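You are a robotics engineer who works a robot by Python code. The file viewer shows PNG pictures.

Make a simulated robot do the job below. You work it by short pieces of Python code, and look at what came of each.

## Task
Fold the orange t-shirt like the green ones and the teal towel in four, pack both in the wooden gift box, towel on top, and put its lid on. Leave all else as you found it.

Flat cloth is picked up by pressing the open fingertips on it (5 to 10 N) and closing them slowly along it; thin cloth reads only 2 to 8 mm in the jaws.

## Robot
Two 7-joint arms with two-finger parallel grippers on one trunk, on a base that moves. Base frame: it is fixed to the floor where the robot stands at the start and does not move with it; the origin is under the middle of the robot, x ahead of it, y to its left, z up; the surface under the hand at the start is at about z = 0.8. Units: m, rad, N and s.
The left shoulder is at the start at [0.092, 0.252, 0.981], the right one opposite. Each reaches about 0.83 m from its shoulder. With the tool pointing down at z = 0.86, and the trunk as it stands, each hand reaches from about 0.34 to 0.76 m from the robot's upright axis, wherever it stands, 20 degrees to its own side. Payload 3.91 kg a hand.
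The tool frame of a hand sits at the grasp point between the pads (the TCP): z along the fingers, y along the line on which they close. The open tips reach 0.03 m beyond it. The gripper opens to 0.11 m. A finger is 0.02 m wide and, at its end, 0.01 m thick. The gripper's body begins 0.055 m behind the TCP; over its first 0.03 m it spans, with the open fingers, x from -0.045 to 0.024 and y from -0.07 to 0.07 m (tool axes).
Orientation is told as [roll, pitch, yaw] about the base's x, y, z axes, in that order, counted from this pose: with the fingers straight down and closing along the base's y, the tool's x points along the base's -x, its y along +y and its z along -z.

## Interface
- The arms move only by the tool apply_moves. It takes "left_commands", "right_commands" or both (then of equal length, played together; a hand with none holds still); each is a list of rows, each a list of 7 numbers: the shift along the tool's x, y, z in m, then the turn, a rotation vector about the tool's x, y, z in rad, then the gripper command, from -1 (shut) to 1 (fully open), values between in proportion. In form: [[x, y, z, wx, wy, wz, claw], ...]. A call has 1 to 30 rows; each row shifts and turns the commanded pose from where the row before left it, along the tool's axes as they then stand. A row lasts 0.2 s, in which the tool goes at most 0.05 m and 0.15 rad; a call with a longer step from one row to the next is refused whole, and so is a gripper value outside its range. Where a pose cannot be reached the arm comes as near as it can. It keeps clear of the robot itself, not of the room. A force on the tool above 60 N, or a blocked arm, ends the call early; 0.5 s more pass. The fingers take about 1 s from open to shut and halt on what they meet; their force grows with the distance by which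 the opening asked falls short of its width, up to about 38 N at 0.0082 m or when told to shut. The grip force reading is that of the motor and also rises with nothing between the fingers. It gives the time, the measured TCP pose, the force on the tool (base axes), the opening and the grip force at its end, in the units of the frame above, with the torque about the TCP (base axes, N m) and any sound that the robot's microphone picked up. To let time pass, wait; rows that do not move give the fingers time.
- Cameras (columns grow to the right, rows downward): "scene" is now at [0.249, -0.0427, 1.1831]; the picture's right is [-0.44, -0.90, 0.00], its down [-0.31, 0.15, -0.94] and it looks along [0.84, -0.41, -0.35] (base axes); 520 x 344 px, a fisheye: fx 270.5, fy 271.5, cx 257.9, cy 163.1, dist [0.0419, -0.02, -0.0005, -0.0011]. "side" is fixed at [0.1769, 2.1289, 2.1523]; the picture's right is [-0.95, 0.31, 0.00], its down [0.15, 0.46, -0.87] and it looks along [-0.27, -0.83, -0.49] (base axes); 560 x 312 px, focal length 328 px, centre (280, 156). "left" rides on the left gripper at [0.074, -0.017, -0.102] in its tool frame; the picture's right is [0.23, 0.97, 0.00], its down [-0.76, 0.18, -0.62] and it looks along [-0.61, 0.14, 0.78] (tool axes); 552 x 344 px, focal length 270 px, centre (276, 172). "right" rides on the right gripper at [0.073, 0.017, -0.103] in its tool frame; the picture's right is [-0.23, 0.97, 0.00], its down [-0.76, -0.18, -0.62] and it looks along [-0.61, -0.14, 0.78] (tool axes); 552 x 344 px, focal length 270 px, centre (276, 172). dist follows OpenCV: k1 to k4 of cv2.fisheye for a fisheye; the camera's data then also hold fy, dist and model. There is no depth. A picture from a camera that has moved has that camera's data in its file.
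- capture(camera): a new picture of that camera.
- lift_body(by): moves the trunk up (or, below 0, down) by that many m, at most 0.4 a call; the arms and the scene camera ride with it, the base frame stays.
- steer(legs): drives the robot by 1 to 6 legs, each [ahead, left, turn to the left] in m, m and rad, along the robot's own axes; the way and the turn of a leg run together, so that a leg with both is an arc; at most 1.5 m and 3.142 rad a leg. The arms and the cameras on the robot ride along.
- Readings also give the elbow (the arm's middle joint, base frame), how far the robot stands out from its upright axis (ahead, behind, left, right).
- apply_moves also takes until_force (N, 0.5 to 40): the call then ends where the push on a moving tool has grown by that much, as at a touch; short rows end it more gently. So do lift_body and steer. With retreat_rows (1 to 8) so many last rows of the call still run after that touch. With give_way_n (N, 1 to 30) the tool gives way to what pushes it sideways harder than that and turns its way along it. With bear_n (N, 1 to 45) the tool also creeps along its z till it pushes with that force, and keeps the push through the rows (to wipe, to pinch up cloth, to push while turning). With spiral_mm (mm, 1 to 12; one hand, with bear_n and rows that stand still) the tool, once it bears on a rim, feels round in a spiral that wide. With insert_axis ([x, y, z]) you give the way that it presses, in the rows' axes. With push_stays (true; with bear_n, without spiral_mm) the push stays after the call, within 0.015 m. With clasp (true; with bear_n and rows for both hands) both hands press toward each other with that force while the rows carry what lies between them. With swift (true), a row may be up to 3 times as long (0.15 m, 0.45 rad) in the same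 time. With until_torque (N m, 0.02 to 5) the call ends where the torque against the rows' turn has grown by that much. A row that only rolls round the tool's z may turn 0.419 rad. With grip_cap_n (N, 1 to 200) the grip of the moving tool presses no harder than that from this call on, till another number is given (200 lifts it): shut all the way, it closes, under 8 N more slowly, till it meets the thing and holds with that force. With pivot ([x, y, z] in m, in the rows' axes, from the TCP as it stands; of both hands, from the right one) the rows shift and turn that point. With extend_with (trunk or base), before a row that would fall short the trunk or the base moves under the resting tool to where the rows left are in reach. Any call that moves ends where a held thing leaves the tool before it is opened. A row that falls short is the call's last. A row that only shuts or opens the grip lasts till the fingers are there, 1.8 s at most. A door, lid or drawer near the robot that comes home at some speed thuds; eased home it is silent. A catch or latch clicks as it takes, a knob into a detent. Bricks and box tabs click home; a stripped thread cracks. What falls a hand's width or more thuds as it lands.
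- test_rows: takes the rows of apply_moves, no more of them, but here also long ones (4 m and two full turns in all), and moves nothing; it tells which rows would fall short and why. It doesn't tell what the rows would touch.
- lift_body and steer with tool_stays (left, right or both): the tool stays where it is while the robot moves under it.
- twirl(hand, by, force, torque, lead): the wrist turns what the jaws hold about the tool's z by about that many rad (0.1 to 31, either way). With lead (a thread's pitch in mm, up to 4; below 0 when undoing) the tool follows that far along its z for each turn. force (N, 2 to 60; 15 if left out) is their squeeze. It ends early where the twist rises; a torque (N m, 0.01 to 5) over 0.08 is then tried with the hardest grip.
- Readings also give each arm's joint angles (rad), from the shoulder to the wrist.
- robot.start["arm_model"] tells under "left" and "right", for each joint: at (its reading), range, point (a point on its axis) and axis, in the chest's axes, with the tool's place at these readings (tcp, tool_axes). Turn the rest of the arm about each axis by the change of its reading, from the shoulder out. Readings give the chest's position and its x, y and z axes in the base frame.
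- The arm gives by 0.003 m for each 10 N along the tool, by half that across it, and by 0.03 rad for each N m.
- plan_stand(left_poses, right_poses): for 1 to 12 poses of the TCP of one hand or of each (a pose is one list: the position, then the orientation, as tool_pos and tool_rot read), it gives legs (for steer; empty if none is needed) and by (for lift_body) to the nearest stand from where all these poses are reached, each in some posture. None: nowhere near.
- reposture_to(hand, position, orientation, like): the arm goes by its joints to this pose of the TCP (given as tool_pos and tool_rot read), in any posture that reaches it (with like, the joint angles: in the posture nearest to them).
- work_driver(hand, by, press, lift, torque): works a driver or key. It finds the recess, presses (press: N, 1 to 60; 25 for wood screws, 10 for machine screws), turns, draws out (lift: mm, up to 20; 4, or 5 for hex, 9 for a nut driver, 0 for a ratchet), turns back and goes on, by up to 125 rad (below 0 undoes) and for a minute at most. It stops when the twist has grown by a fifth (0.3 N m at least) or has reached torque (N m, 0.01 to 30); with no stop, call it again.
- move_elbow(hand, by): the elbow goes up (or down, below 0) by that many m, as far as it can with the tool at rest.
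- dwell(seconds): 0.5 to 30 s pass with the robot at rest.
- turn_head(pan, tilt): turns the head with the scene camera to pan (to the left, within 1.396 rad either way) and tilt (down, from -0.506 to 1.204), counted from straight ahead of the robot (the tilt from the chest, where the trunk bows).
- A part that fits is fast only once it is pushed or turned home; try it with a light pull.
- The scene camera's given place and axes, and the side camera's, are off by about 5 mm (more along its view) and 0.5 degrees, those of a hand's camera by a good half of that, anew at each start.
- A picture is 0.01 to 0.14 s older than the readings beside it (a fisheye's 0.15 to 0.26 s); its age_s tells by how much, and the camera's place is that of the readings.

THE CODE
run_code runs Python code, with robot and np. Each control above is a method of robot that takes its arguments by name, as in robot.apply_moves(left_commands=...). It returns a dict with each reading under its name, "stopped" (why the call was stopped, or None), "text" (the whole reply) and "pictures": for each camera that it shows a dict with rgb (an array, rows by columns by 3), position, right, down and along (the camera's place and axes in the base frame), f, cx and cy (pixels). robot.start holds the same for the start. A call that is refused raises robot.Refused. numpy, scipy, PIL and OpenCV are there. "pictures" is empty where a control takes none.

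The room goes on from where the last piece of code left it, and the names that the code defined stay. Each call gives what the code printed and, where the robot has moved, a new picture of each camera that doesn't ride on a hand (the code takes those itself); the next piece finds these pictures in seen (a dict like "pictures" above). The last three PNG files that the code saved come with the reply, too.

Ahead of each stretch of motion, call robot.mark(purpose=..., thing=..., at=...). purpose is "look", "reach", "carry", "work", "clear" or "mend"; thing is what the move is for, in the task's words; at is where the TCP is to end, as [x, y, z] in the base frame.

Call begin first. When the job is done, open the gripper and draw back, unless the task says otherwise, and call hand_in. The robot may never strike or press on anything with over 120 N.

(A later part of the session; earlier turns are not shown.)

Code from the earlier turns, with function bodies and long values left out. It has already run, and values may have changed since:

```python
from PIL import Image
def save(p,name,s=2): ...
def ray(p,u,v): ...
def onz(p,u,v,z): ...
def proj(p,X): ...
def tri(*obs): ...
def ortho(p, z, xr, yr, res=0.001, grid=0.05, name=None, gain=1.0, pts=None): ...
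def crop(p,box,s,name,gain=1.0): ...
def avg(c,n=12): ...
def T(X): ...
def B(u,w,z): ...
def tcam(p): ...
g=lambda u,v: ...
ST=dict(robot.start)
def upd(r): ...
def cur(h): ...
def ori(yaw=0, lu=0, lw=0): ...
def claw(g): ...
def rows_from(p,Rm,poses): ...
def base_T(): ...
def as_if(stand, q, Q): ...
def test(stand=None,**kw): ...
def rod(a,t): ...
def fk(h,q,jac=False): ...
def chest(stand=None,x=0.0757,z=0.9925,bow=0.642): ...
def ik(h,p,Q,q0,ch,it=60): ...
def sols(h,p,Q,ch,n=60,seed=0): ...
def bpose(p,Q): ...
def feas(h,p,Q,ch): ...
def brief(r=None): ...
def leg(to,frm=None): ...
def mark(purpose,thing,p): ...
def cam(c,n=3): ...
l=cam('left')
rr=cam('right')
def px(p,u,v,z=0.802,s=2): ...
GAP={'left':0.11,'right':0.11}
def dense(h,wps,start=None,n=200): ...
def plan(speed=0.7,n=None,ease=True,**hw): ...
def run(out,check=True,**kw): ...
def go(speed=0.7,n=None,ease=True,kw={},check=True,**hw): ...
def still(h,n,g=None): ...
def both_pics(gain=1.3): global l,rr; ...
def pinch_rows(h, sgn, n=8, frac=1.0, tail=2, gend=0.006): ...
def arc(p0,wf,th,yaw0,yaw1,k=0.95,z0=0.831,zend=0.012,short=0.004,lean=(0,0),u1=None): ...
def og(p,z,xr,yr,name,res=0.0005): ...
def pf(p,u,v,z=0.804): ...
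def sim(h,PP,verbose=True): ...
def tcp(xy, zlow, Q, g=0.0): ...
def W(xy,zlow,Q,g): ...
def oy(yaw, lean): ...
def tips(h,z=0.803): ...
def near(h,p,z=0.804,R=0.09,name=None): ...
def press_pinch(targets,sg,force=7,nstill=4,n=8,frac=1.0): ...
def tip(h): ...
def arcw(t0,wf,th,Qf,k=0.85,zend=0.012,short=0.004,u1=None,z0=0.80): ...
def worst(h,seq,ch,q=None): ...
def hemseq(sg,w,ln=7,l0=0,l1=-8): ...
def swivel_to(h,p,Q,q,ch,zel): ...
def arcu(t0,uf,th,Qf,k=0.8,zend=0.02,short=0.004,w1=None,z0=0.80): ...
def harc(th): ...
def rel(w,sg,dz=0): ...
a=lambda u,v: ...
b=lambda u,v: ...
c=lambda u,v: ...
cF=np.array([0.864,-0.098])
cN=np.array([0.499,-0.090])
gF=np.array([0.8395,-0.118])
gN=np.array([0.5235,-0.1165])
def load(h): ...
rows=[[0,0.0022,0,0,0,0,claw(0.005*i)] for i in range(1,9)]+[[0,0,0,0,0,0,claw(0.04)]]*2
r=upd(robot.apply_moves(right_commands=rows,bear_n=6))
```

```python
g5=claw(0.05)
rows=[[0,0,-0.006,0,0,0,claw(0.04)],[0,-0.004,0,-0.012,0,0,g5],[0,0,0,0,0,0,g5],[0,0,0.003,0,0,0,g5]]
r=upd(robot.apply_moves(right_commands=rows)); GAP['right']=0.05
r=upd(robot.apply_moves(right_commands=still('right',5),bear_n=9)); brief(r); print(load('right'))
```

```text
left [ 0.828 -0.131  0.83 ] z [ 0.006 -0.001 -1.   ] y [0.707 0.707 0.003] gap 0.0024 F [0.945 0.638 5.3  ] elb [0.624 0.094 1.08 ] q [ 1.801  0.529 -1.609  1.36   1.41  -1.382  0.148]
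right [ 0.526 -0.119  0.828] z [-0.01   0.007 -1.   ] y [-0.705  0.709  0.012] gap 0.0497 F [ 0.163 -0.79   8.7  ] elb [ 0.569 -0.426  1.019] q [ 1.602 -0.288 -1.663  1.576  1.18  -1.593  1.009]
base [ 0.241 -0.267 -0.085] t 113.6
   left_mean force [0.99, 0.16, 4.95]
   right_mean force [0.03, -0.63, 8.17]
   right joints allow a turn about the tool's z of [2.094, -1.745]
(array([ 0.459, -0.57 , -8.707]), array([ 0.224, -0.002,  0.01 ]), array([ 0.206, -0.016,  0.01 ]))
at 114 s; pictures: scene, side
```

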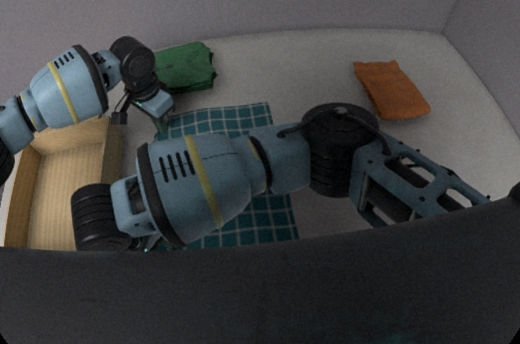

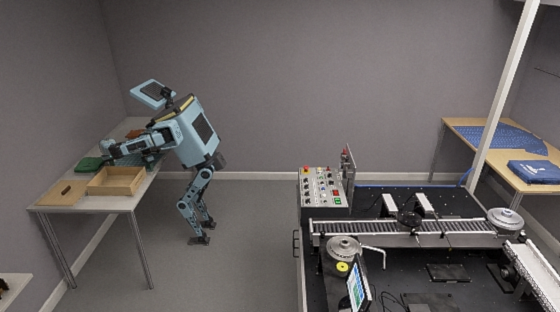

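```python
rows=[[0,0,0,0.005,0,0,claw(0.05)]]+pinch_rows('right',-1,n=10,frac=0.8,gend=0.003)
r=upd(robot.apply_moves(right_commands=rows,bear_n=9)); GAP['right']=0; brief(r); print(load('right'))
both_pics()
```

```text
left [ 0.827 -0.131  0.83 ] z [ 0.005 -0.002 -1.   ] y [0.707 0.707 0.002] gap 0.0024 F [0.441 0.256 4.8  ] elb [0.624 0.093 1.08 ] q [ 1.801  0.529 -1.609  1.36   1.412 -1.382  0.148]
right [ 0.538 -0.131  0.827] z [-0.01  0.01 -1.  ] y [-0.708  0.706  0.014] gap 0.0022 F [-0.58   1.704  8.9  ] elb [ 0.573 -0.44   1.019] q [ 1.611 -0.246 -1.653  1.592  1.183 -1.59   0.979]
base [ 0.241 -0.267 -0.085] t 116.6
   left_mean force [0.56, 0.08, 4.91]
   right_mean force [-0.09, 1.87, 8.72]
   right joints allow a turn about the tool's z of [2.269, -4.014]
(array([-0.797,  1.738, -8.877]), array([-0.058,  0.027,  0.01 ]), array([-0.006,  0.051,  0.01 ]))
at 117 s; pictures: scene, side, left.png, right.png
```

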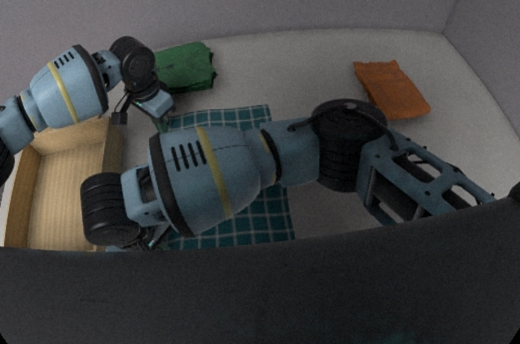

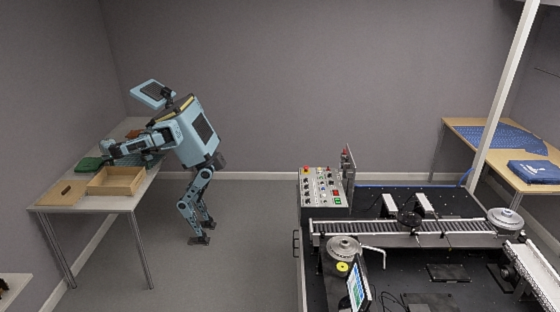

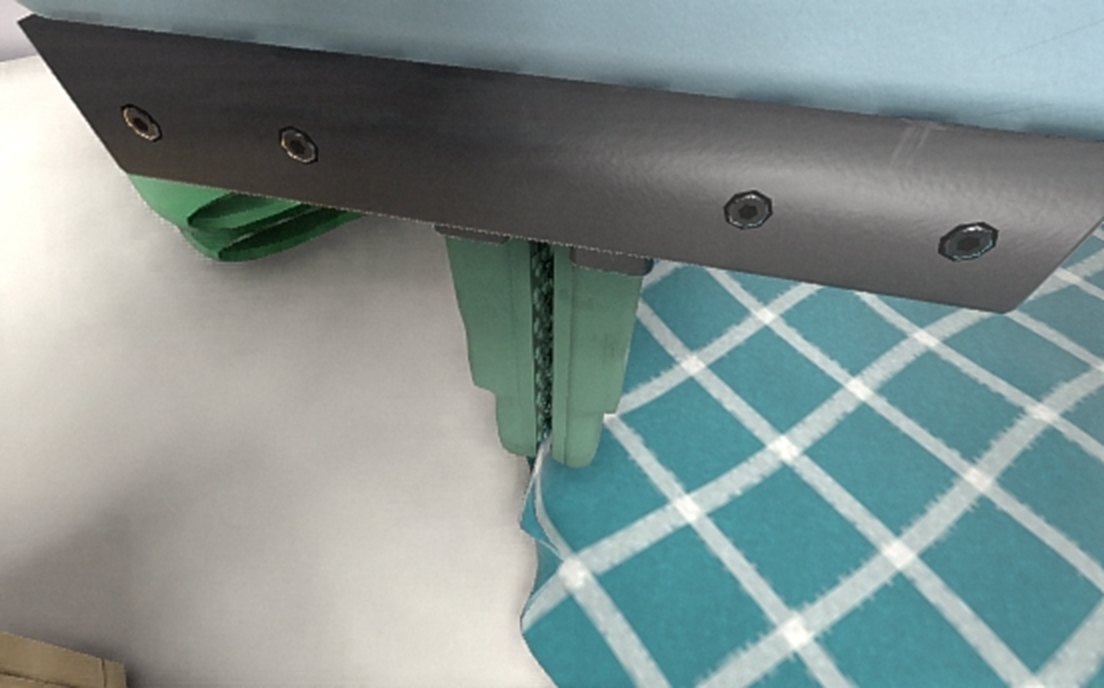

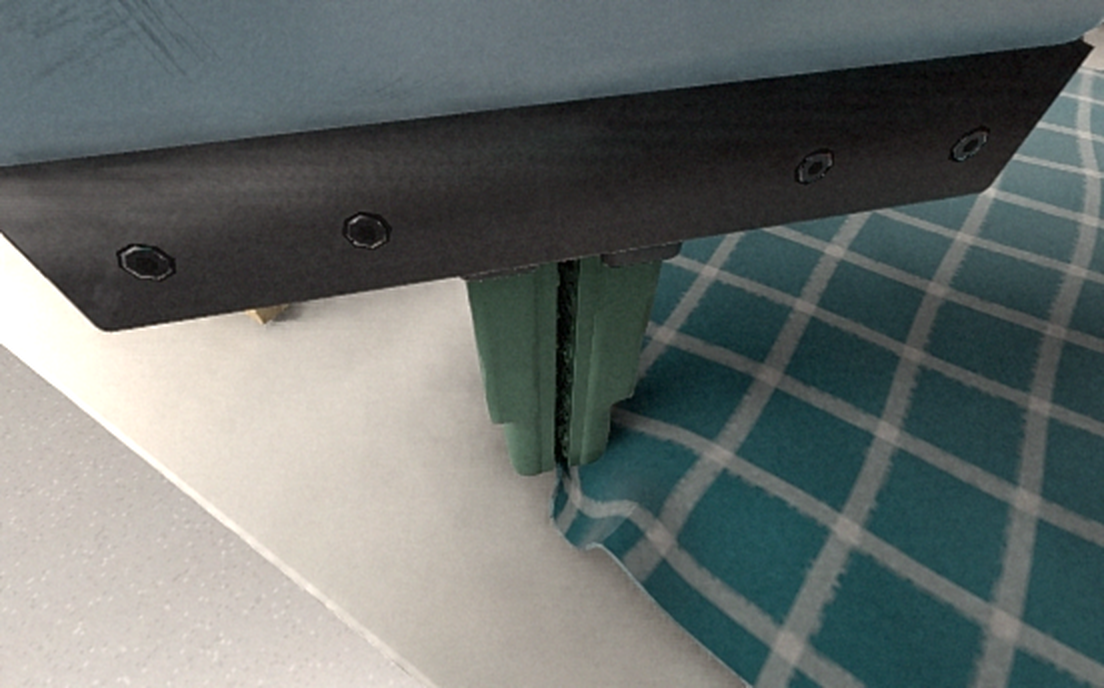

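```python
mark('work','teal towel, first fold',(0.83,-0.36,0.84))
tL0=tip('left').copy(); tR0=tip('right').copy(); WF=-0.245
def tarc(th,k=0.8): return (arcw(tL0,WF,th,lambda f:ori(-45+90*f),k=k,zend=0.012,short=0.0),arcw(tR0,WF,th,lambda f:ori(45-90*f),k=k,zend=0.012,short=0.0,z0=0.798,u1=0.525))
aL,aR=tarc([20,45,70,95,115])
r=go(speed=0.65,left=aL,right=aR)
both_pics()
s2=cam('scene',4); save(np.clip(s2['rgb']*1.8,0,255).astype(np.uint8),'scene.png',2)
```

```text
left [ 0.828 -0.293  0.921] z [-0.004  0.001 -1.   ] y [-0.214  0.977  0.002] gap 0.0024 F [-1.07  -0.892 -0.1  ] elb [ 0.65  -0.041  1.116] q [ 1.92   0.119 -1.515  1.089  1.466 -1.566  1.267]
right [ 0.533 -0.295  0.919] z [-0.001 -0.004 -1.   ] y [ 0.223  0.975 -0.004] gap 0.0019 F [0.916 0.101 0.   ] elb [ 0.596 -0.595  1.081] q [ 1.812  0.216 -1.536  2.185  1.4   -1.684  2.1  ]
base [ 0.241 -0.267 -0.085] t 119.9
   left joints allow a turn about the tool's z of [4.189, -1.745]
   right joints allow a turn about the tool's z of [0.873, -5.061]
at 120 s; pictures: scene, side, left.png, right.png, scene.png
```

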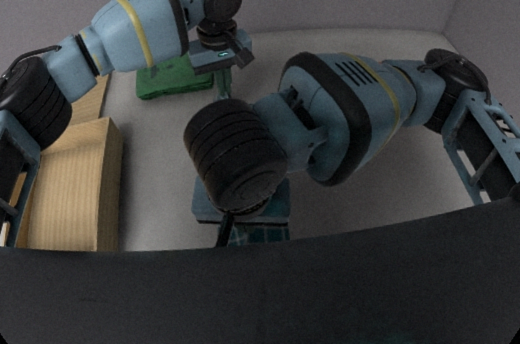

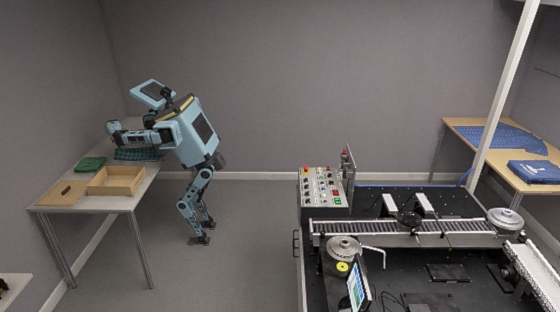

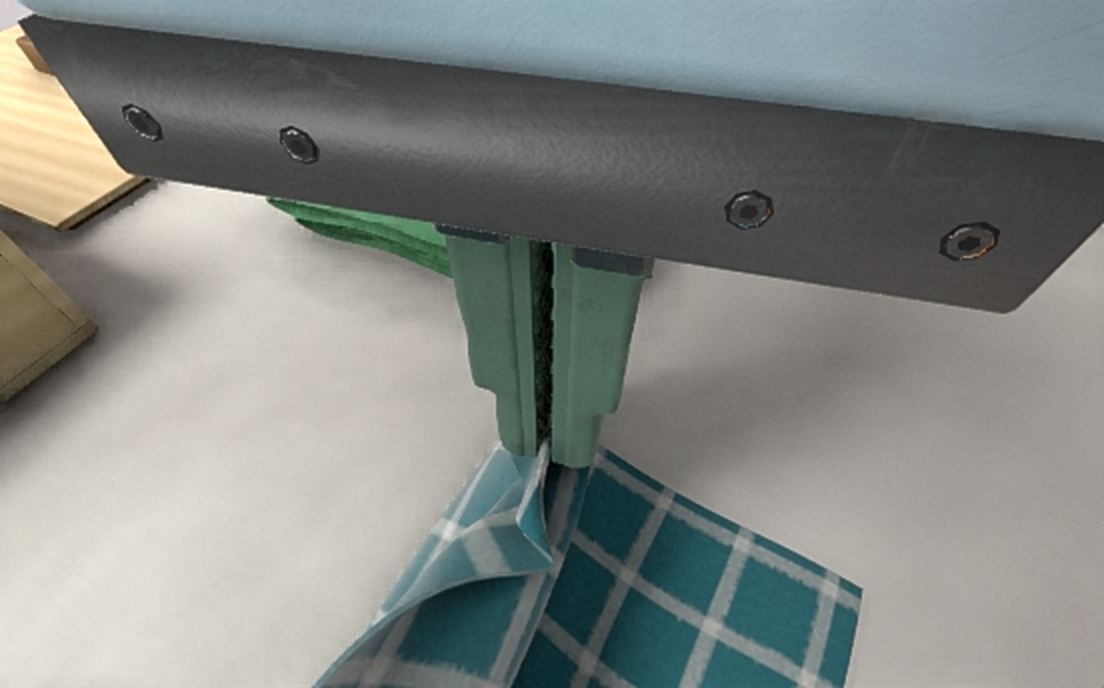

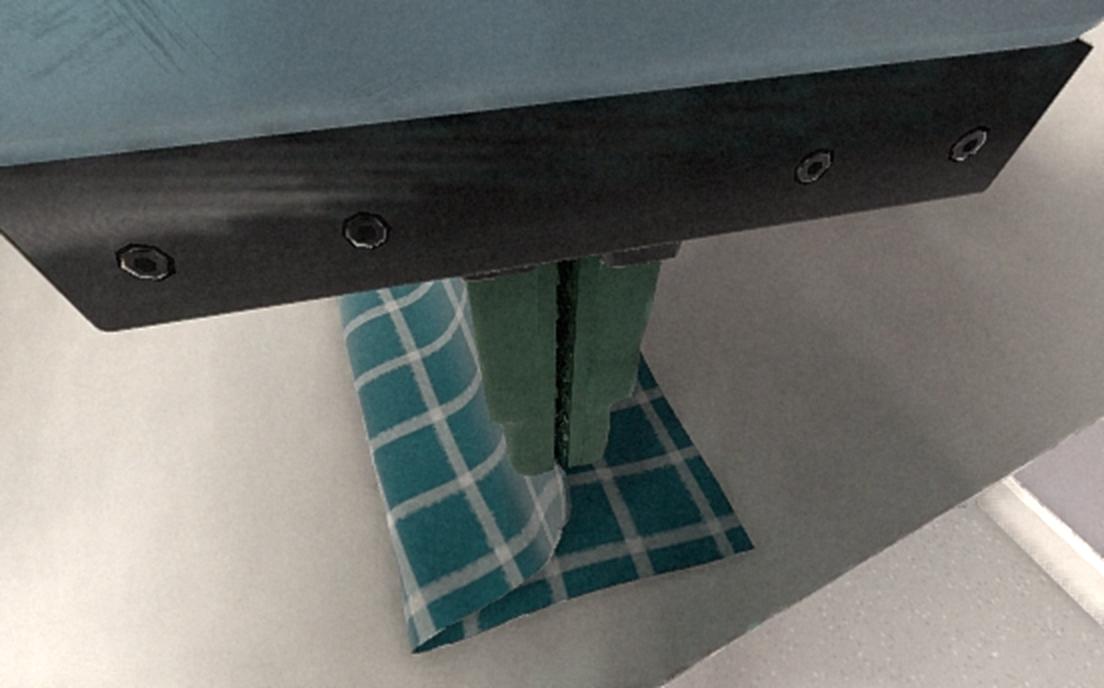

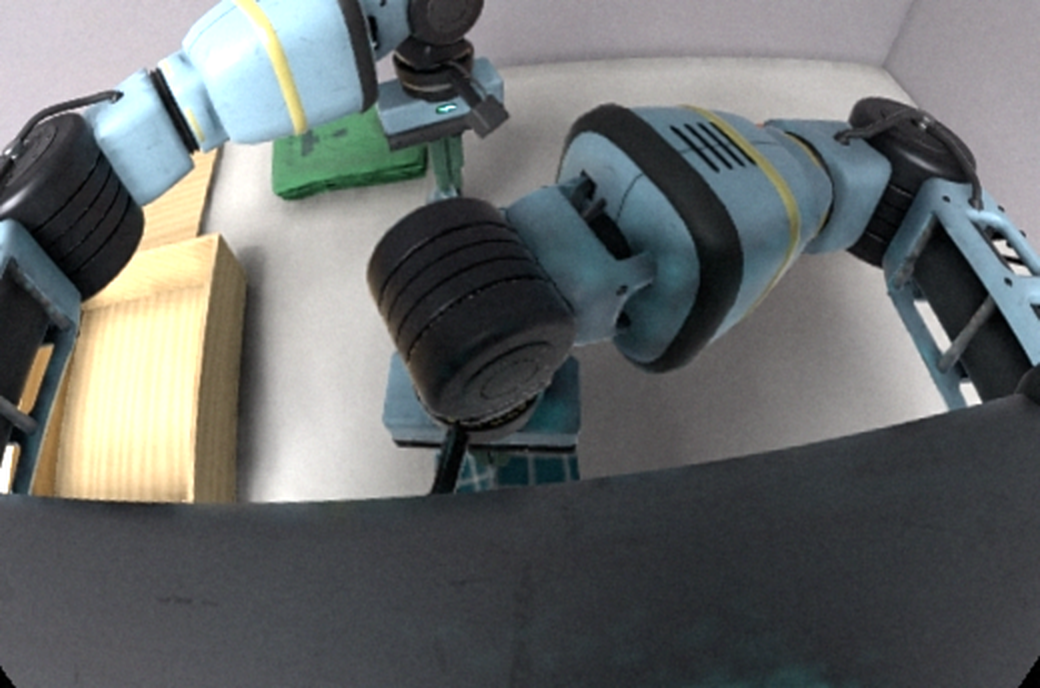

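```python
print('far right',pf(l,862,590,.801),'near right',pf(rr,754,549,.801),'near fold',pf(rr,413,653,.803))
og(l,0.801,(0.72,0.95),(-0.45,-0.2),'left.png',0.0003); og(rr,0.801,(0.45,0.68),(-0.45,-0.2),'right.png',0.0003)
```

```text
far right [ 0.861 -0.409  0.801] near right [ 0.492 -0.365  0.801] near fold [ 0.516 -0.232  0.803]
at 120 s; pictures: left.png, right.png
```

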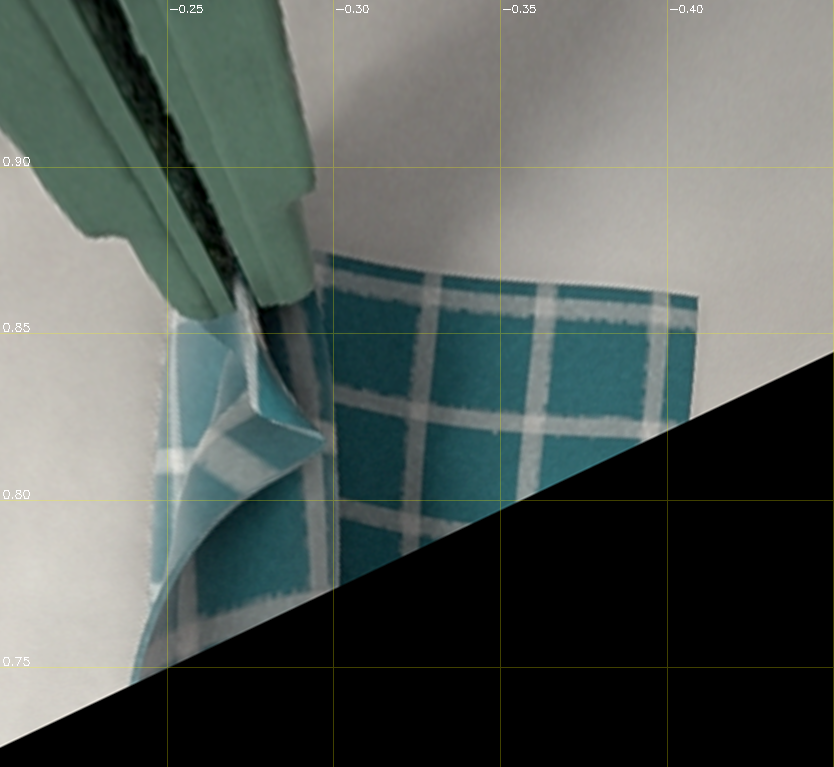

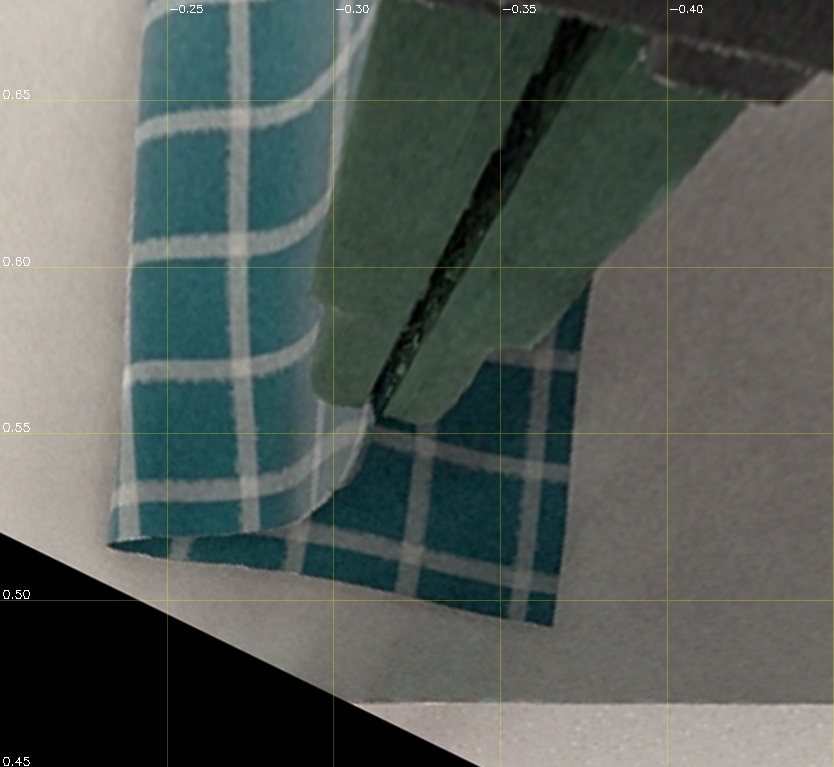

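```python
r=go(speed=0.45,left=[W((0.829,-0.335),0.858,ori(27),0),W((0.829,-0.366),0.811,ori(39),0)],right=[W((0.528,-0.322),0.857,ori(-33),0),W((0.523,-0.345),0.808,ori(-50),0)])
both_pics()
s2=cam('scene',4); save(np.clip(s2['rgb']*1.8,0,255).astype(np.uint8),'scene.png',2)
```

```text
left [ 0.828 -0.367  0.84 ] z [-0.003  0.001 -1.   ] y [-0.63   0.776  0.003] gap 0.0024 F [-4.236 -0.279 -0.2  ] elb [ 0.622 -0.143  1.076] q [ 1.791 -0.195 -1.527  0.635  1.368 -1.445  1.604]
right [ 0.525 -0.345  0.84 ] z [ 0.004 -0.    -1.   ] y [0.764 0.646 0.003] gap 0.0022 F [4.202 0.69  5.1  ] elb [ 0.561 -0.651  1.025] q [ 1.63   0.4   -1.644  2.258  1.147 -1.628  2.648]
base [ 0.241 -0.267 -0.085] t 123.3
   left joints allow a turn about the tool's z of [4.538, -1.396]
   right joints allow a turn about the tool's z of [0.524, -5.934]
at 123 s; pictures: scene, side, left.png, right.png, scene.png
```

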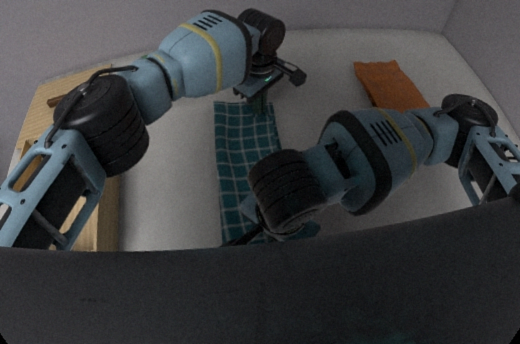

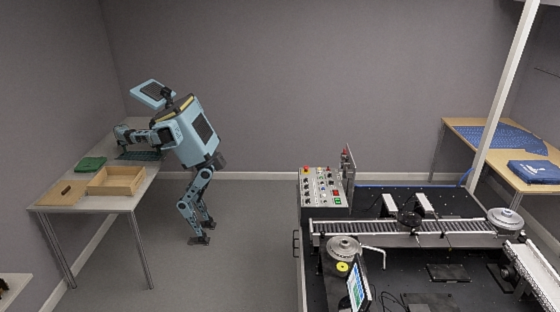

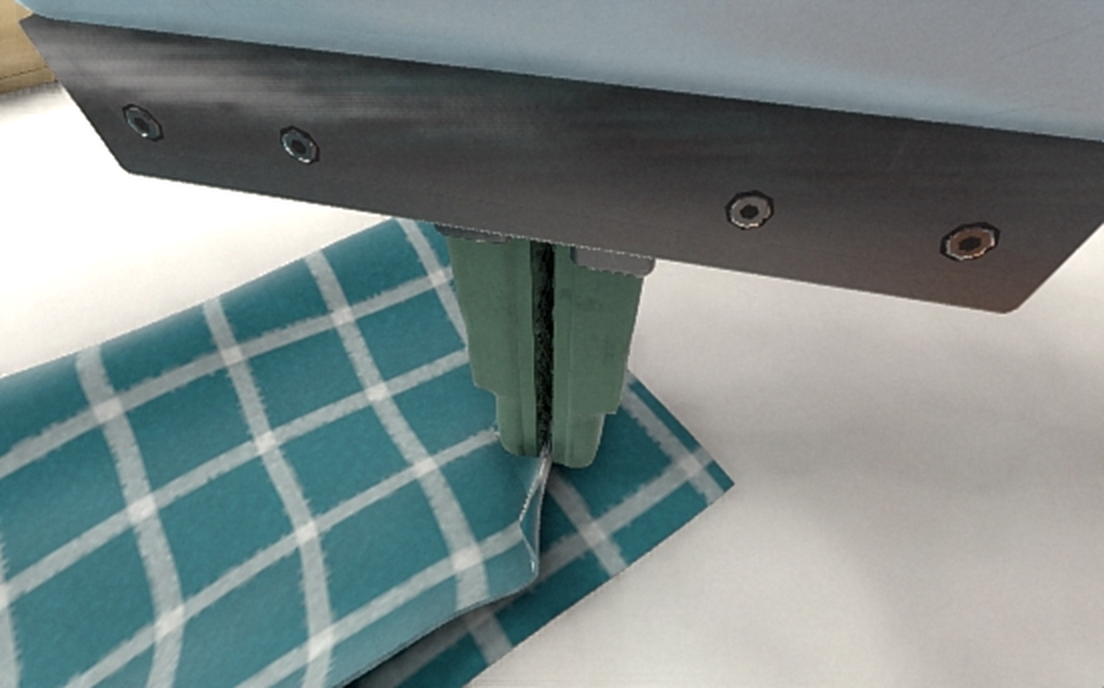

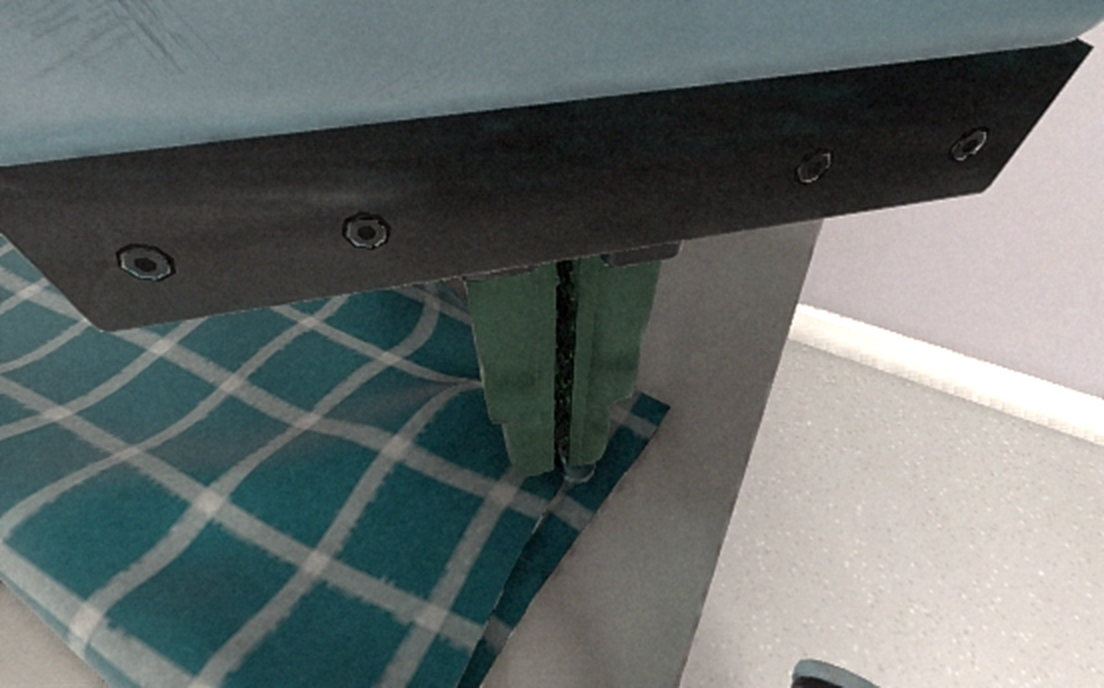

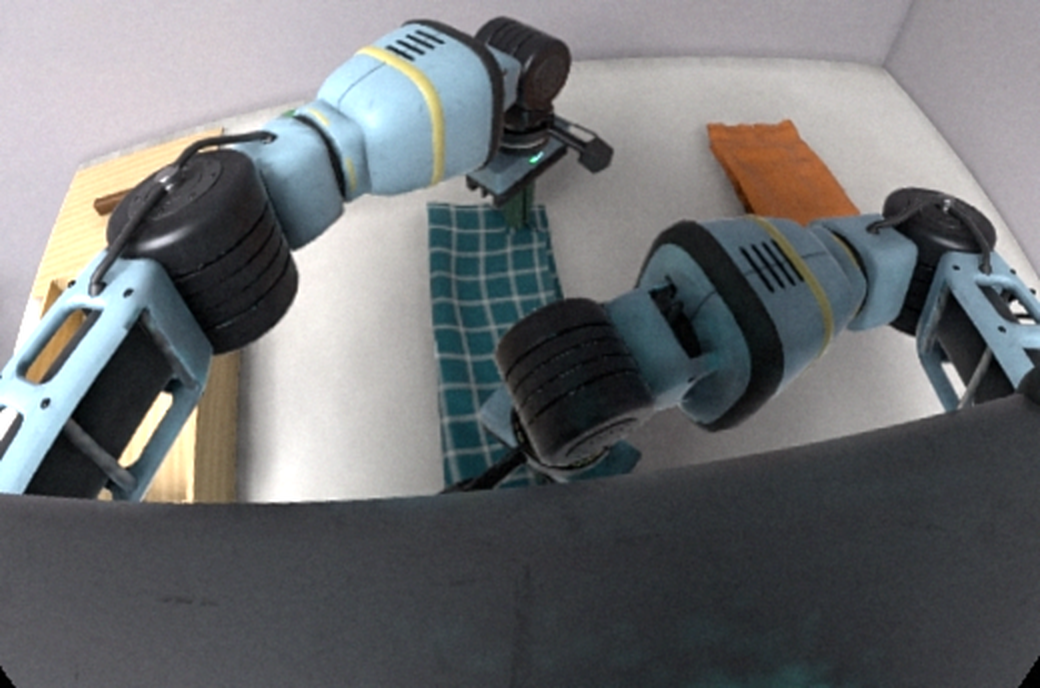

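```python
near('left',l,0.805,0.1); near('right',rr,0.805,0.1)
a_=Image.fromarray(np.clip(rr['rgb']*3.0,0,255).astype(np.uint8)[::-1,::-1].copy()).crop((200,160,360,300)); a_.resize((1120,980),Image.BICUBIC).save('g.png')
```

```text
at 123 s; pictures: left.png, right.png, g.png
```

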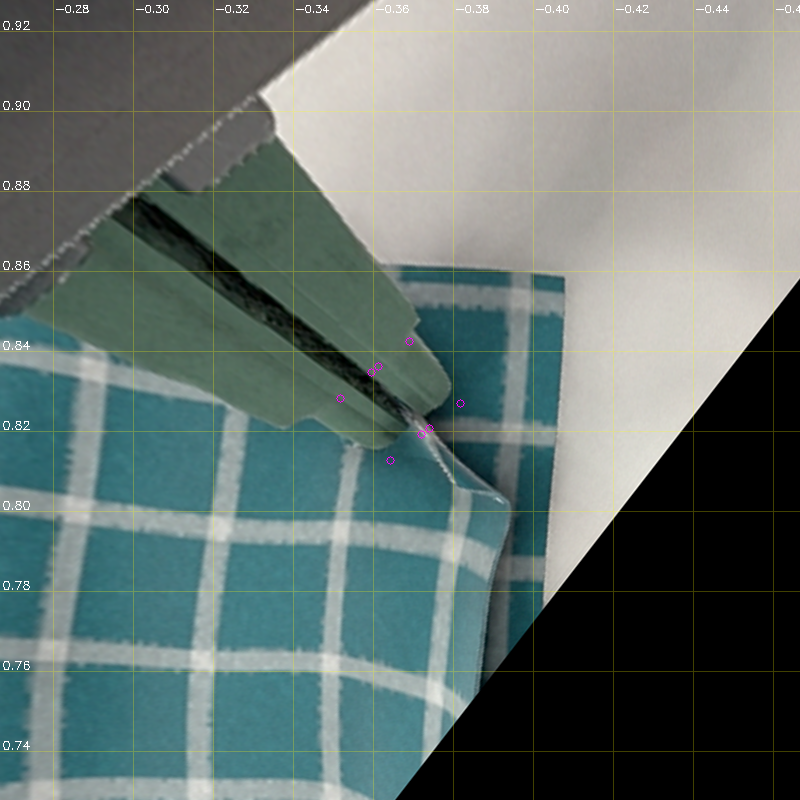

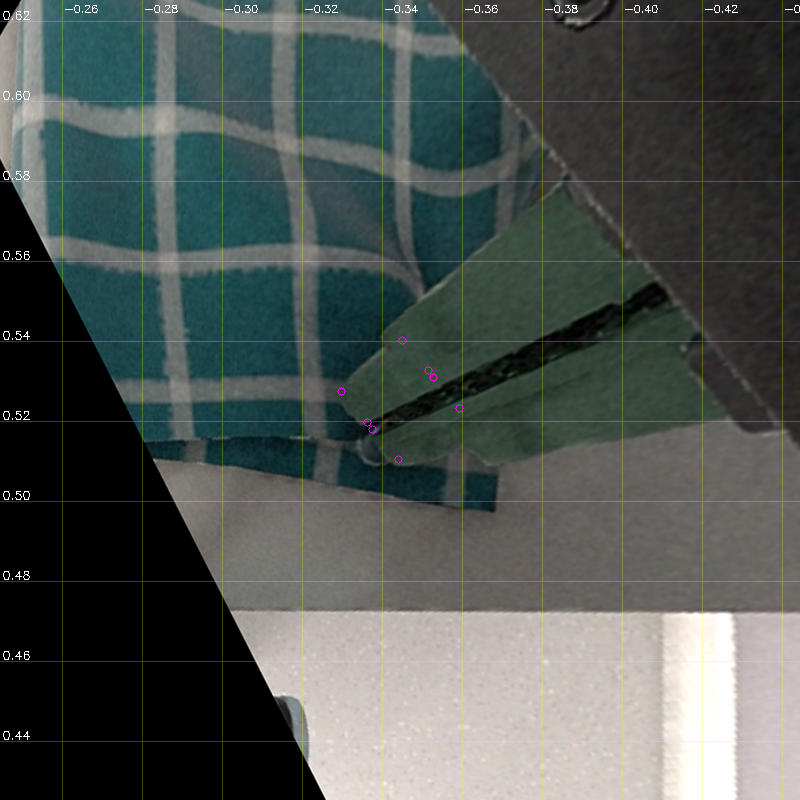

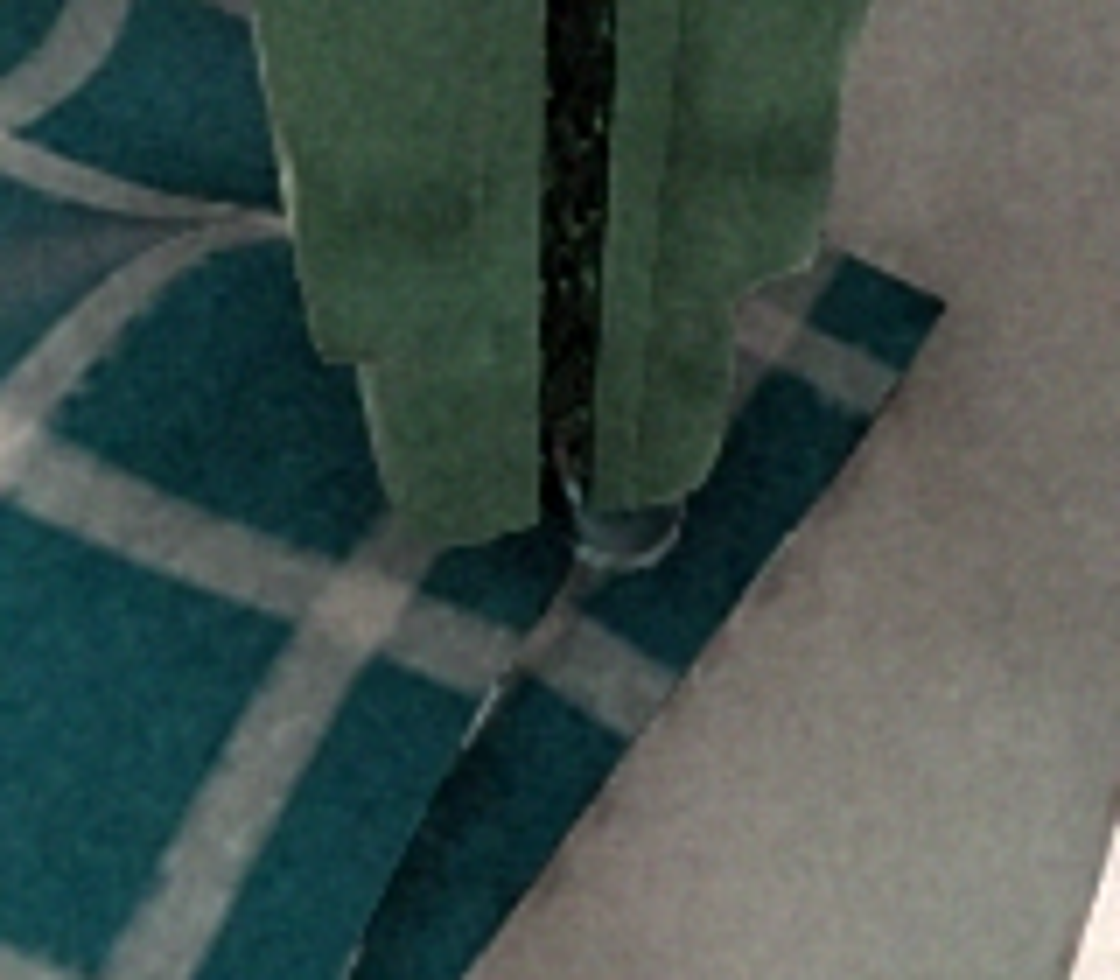

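```python
mark('clear','teal towel',(0.85,-0.38,0.90))
dL=np.array([0.63,-0.776]); dR=np.array([-0.70,-0.714]); aL=np.array([0.826,-0.376]); aR=np.array([0.526,-0.346])
r=go(n=18,ease=False,left=[W(aL,0.810,ori(39,0,2),0.0),W(aL+dL*0.011,0.808,ori(39,-2,5),0.024),W(aL+dL*0.04,0.8055,ori(39,-8,12),0.024),W(aL+dL*0.072,0.805,ori(39,-13,18),0.024),W(aL+dL*0.03,0.87,ori(20,-8,10),0.024)],
 right=[W(aR,0.812,ori(-50),0.0),W(aR+dR*0.011,0.811,ori(-50),0.024),W(aR+dR*0.035,0.805,ori(-48),0.024),W(aR+dR*0.062,0.803,ori(-46),0.024),W(aR+dR*0.0+[0.0,-0.03],0.87,ori(-25),0.024)])
both_pics()
s2=cam('scene',4); save(np.clip(s2['rgb']*1.8,0,255).astype(np.uint8),'scene.png',2)
```

```text
left [ 0.842 -0.393  0.905] z [ 0.142 -0.175 -0.974] y [-0.33   0.919 -0.214] gap 0.0246 F [ 0.54  -0.344  0.2  ] elb [ 0.64  -0.107  1.106] q [ 1.888 -0.079 -1.525  0.899  1.393 -1.307  1.419]
right [ 0.525 -0.376  0.898] z [-0.004  0.004 -1.   ] y [0.424 0.906 0.002] gap 0.0243 F [ 0.095  0.032 -0.2  ] elb [ 0.562 -0.683  1.076] q [ 1.785  0.501 -1.581  2.374  1.342 -1.628  2.224]
base [ 0.241 -0.267 -0.085] t 127.4
   left joints allow a turn about the tool's z of [4.363, -1.571]
   right joints allow a turn about the tool's z of [0.873, -5.236]
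at 127 s; pictures: scene, side, left.png, right.png, scene.png
```

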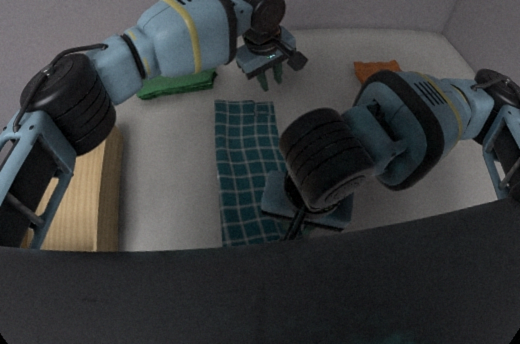

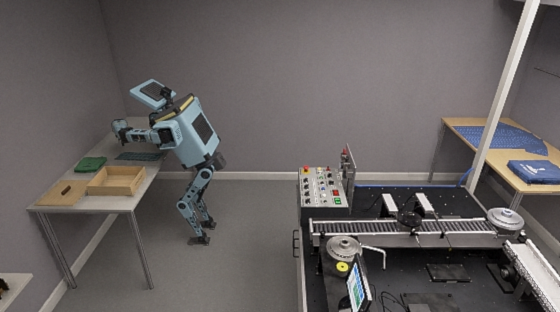

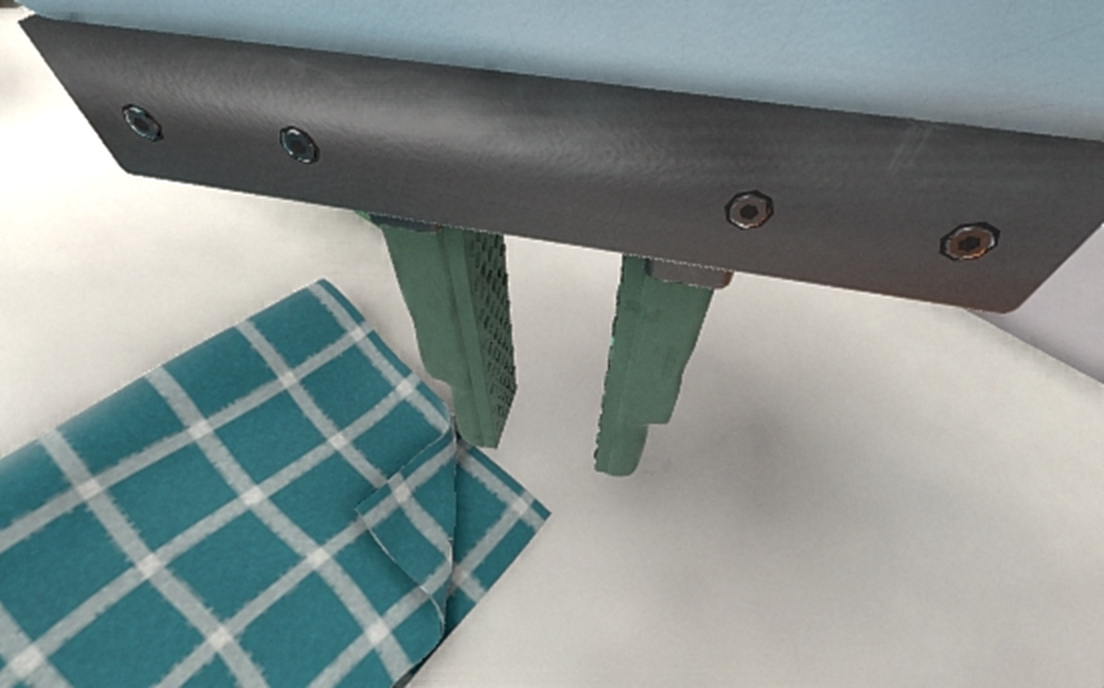

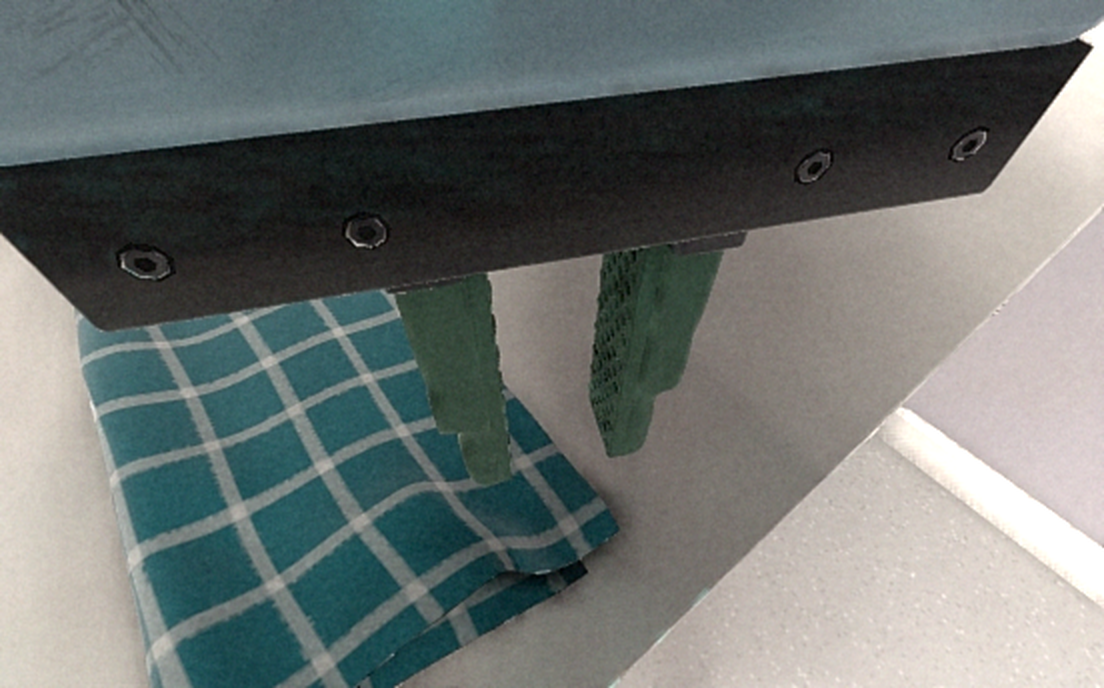

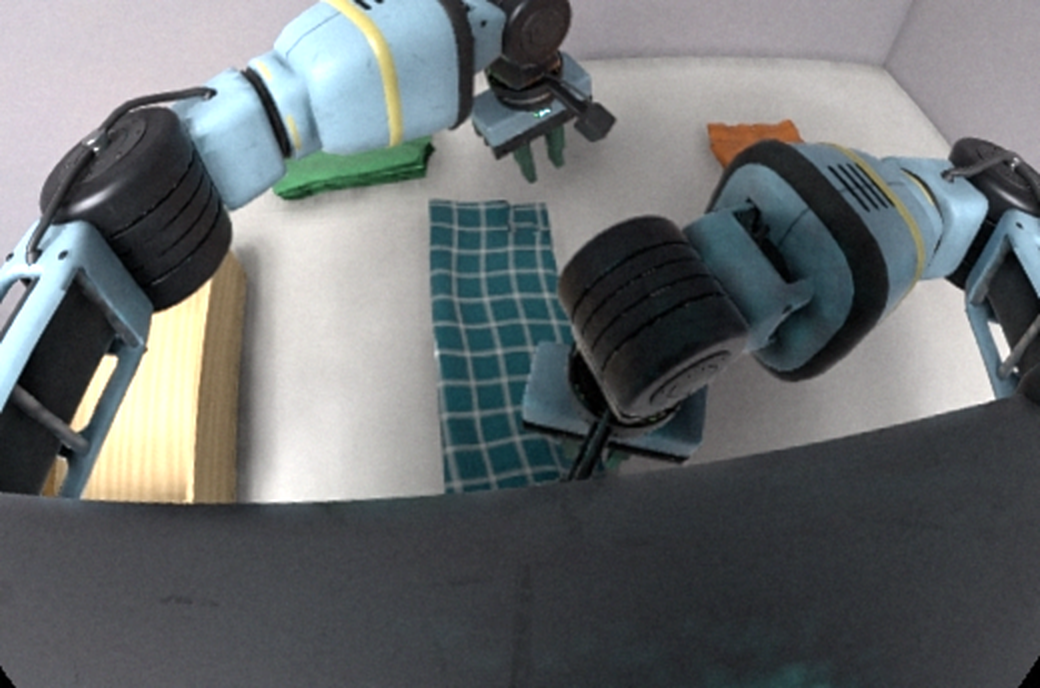

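```python
og(l,0.804,(0.72,0.95),(-0.45,-0.2),'left.png',0.0003); og(rr,0.804,(0.45,0.68),(-0.45,-0.2),'right.png',0.0003); og(s2,0.803,(0.5,0.95),(-0.5,-0.15),'scene.png',0.0005)
```

```text
at 127 s; pictures: left.png, right.png, scene.png
```

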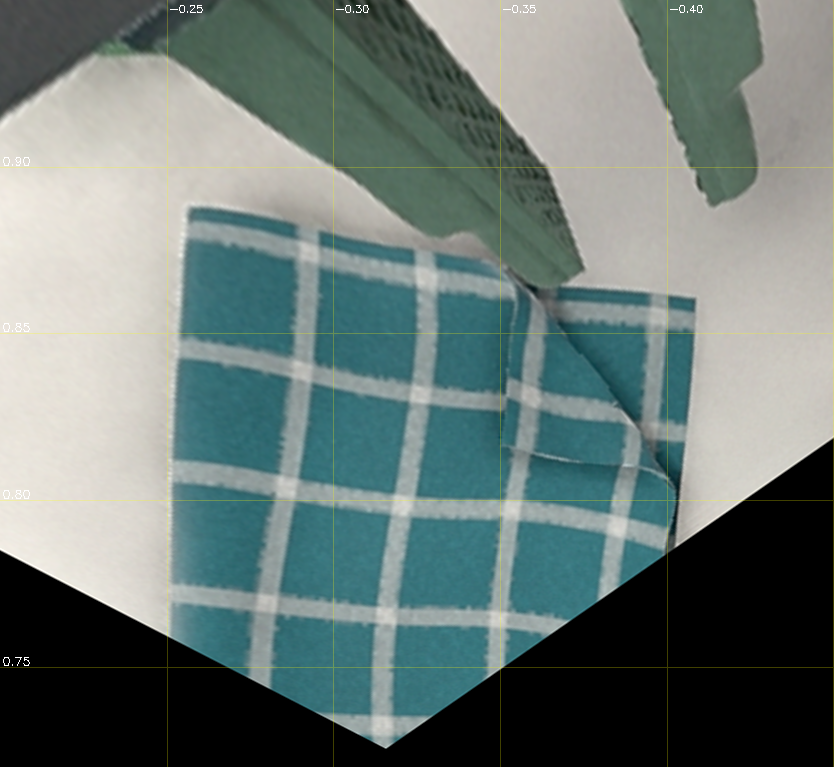

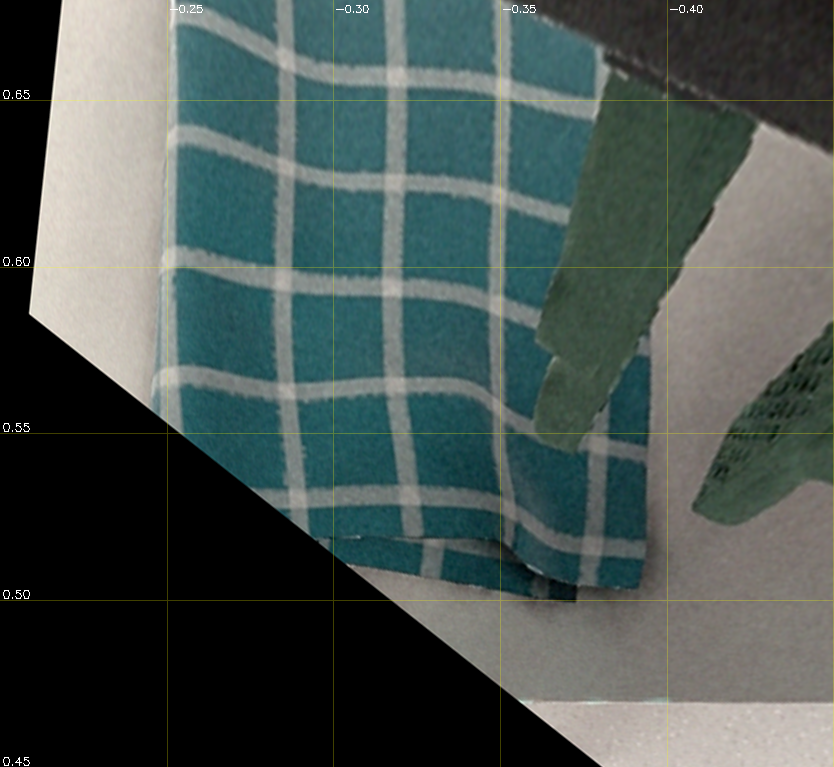

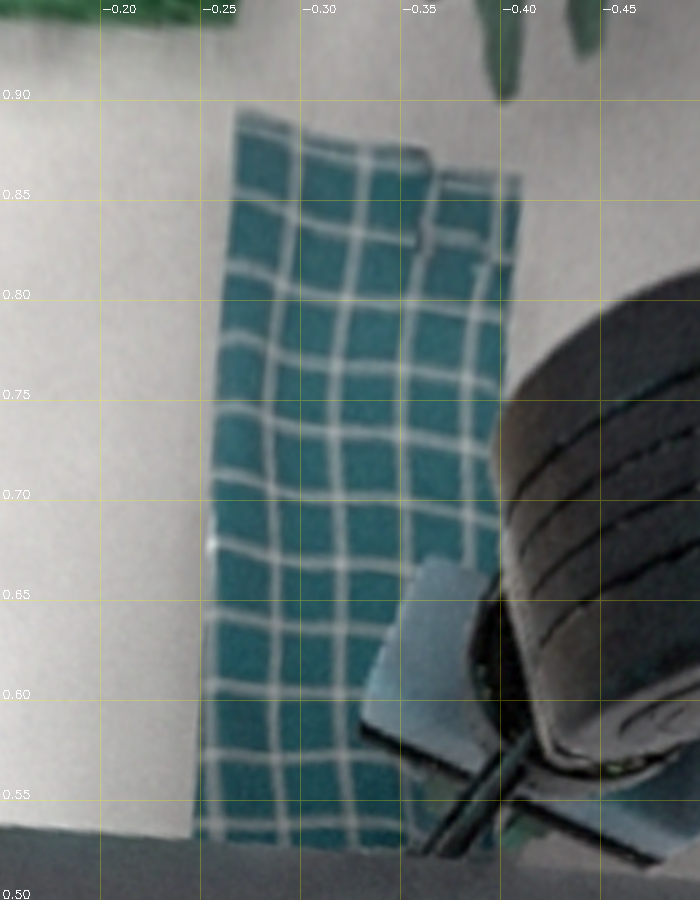

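```python
mark('mend','teal towel, dog-eared far corner',(0.843,-0.384,0.835))
dd=np.array([0.66,-0.751]); Qs=ori(41.3); pad0=np.array([0.817,-0.351])-dd*0.012; c0=pad0+dd*0.05
r=go(speed=0.75,left=[((0.845,-0.28,0.905),ori(-35,-3,8),0.035),W((0.85,-0.215),0.86,ori(-90,0,8),0.045)],
 right=[((0.72,-0.40,0.90),ori(15),0.07),W(c0,0.822,Qs,0.10)])
both_pics(); near('right',rr,0.804,0.1)
```

```text
left [ 0.85  -0.211  0.891] z [-0.    -0.136 -0.991] y [ 1.    -0.002  0.   ] gap 0.0454 F [ 0.383 -0.504 -0.1  ] elb [0.643 0.041 1.1  ] q [ 1.869  0.368 -1.524  1.21   1.524 -1.407 -0.656]
right [ 0.842 -0.379  0.852] z [-0.004 -0.003 -1.   ] y [-0.665  0.747  0.   ] gap 0.1013 F [-0.032  0.095  0.   ] elb [ 0.602 -0.567  1.085] q [ 1.834  0.133 -1.576  0.97   1.435 -1.447  0.037]
base [ 0.241 -0.267 -0.085] t 132.3
   left joints allow a turn about the tool's z of [2.269, -3.665]
   right joints allow a turn about the tool's z of [2.967, -2.967]
at 132 s; pictures: scene, side, left.png, right.png
```

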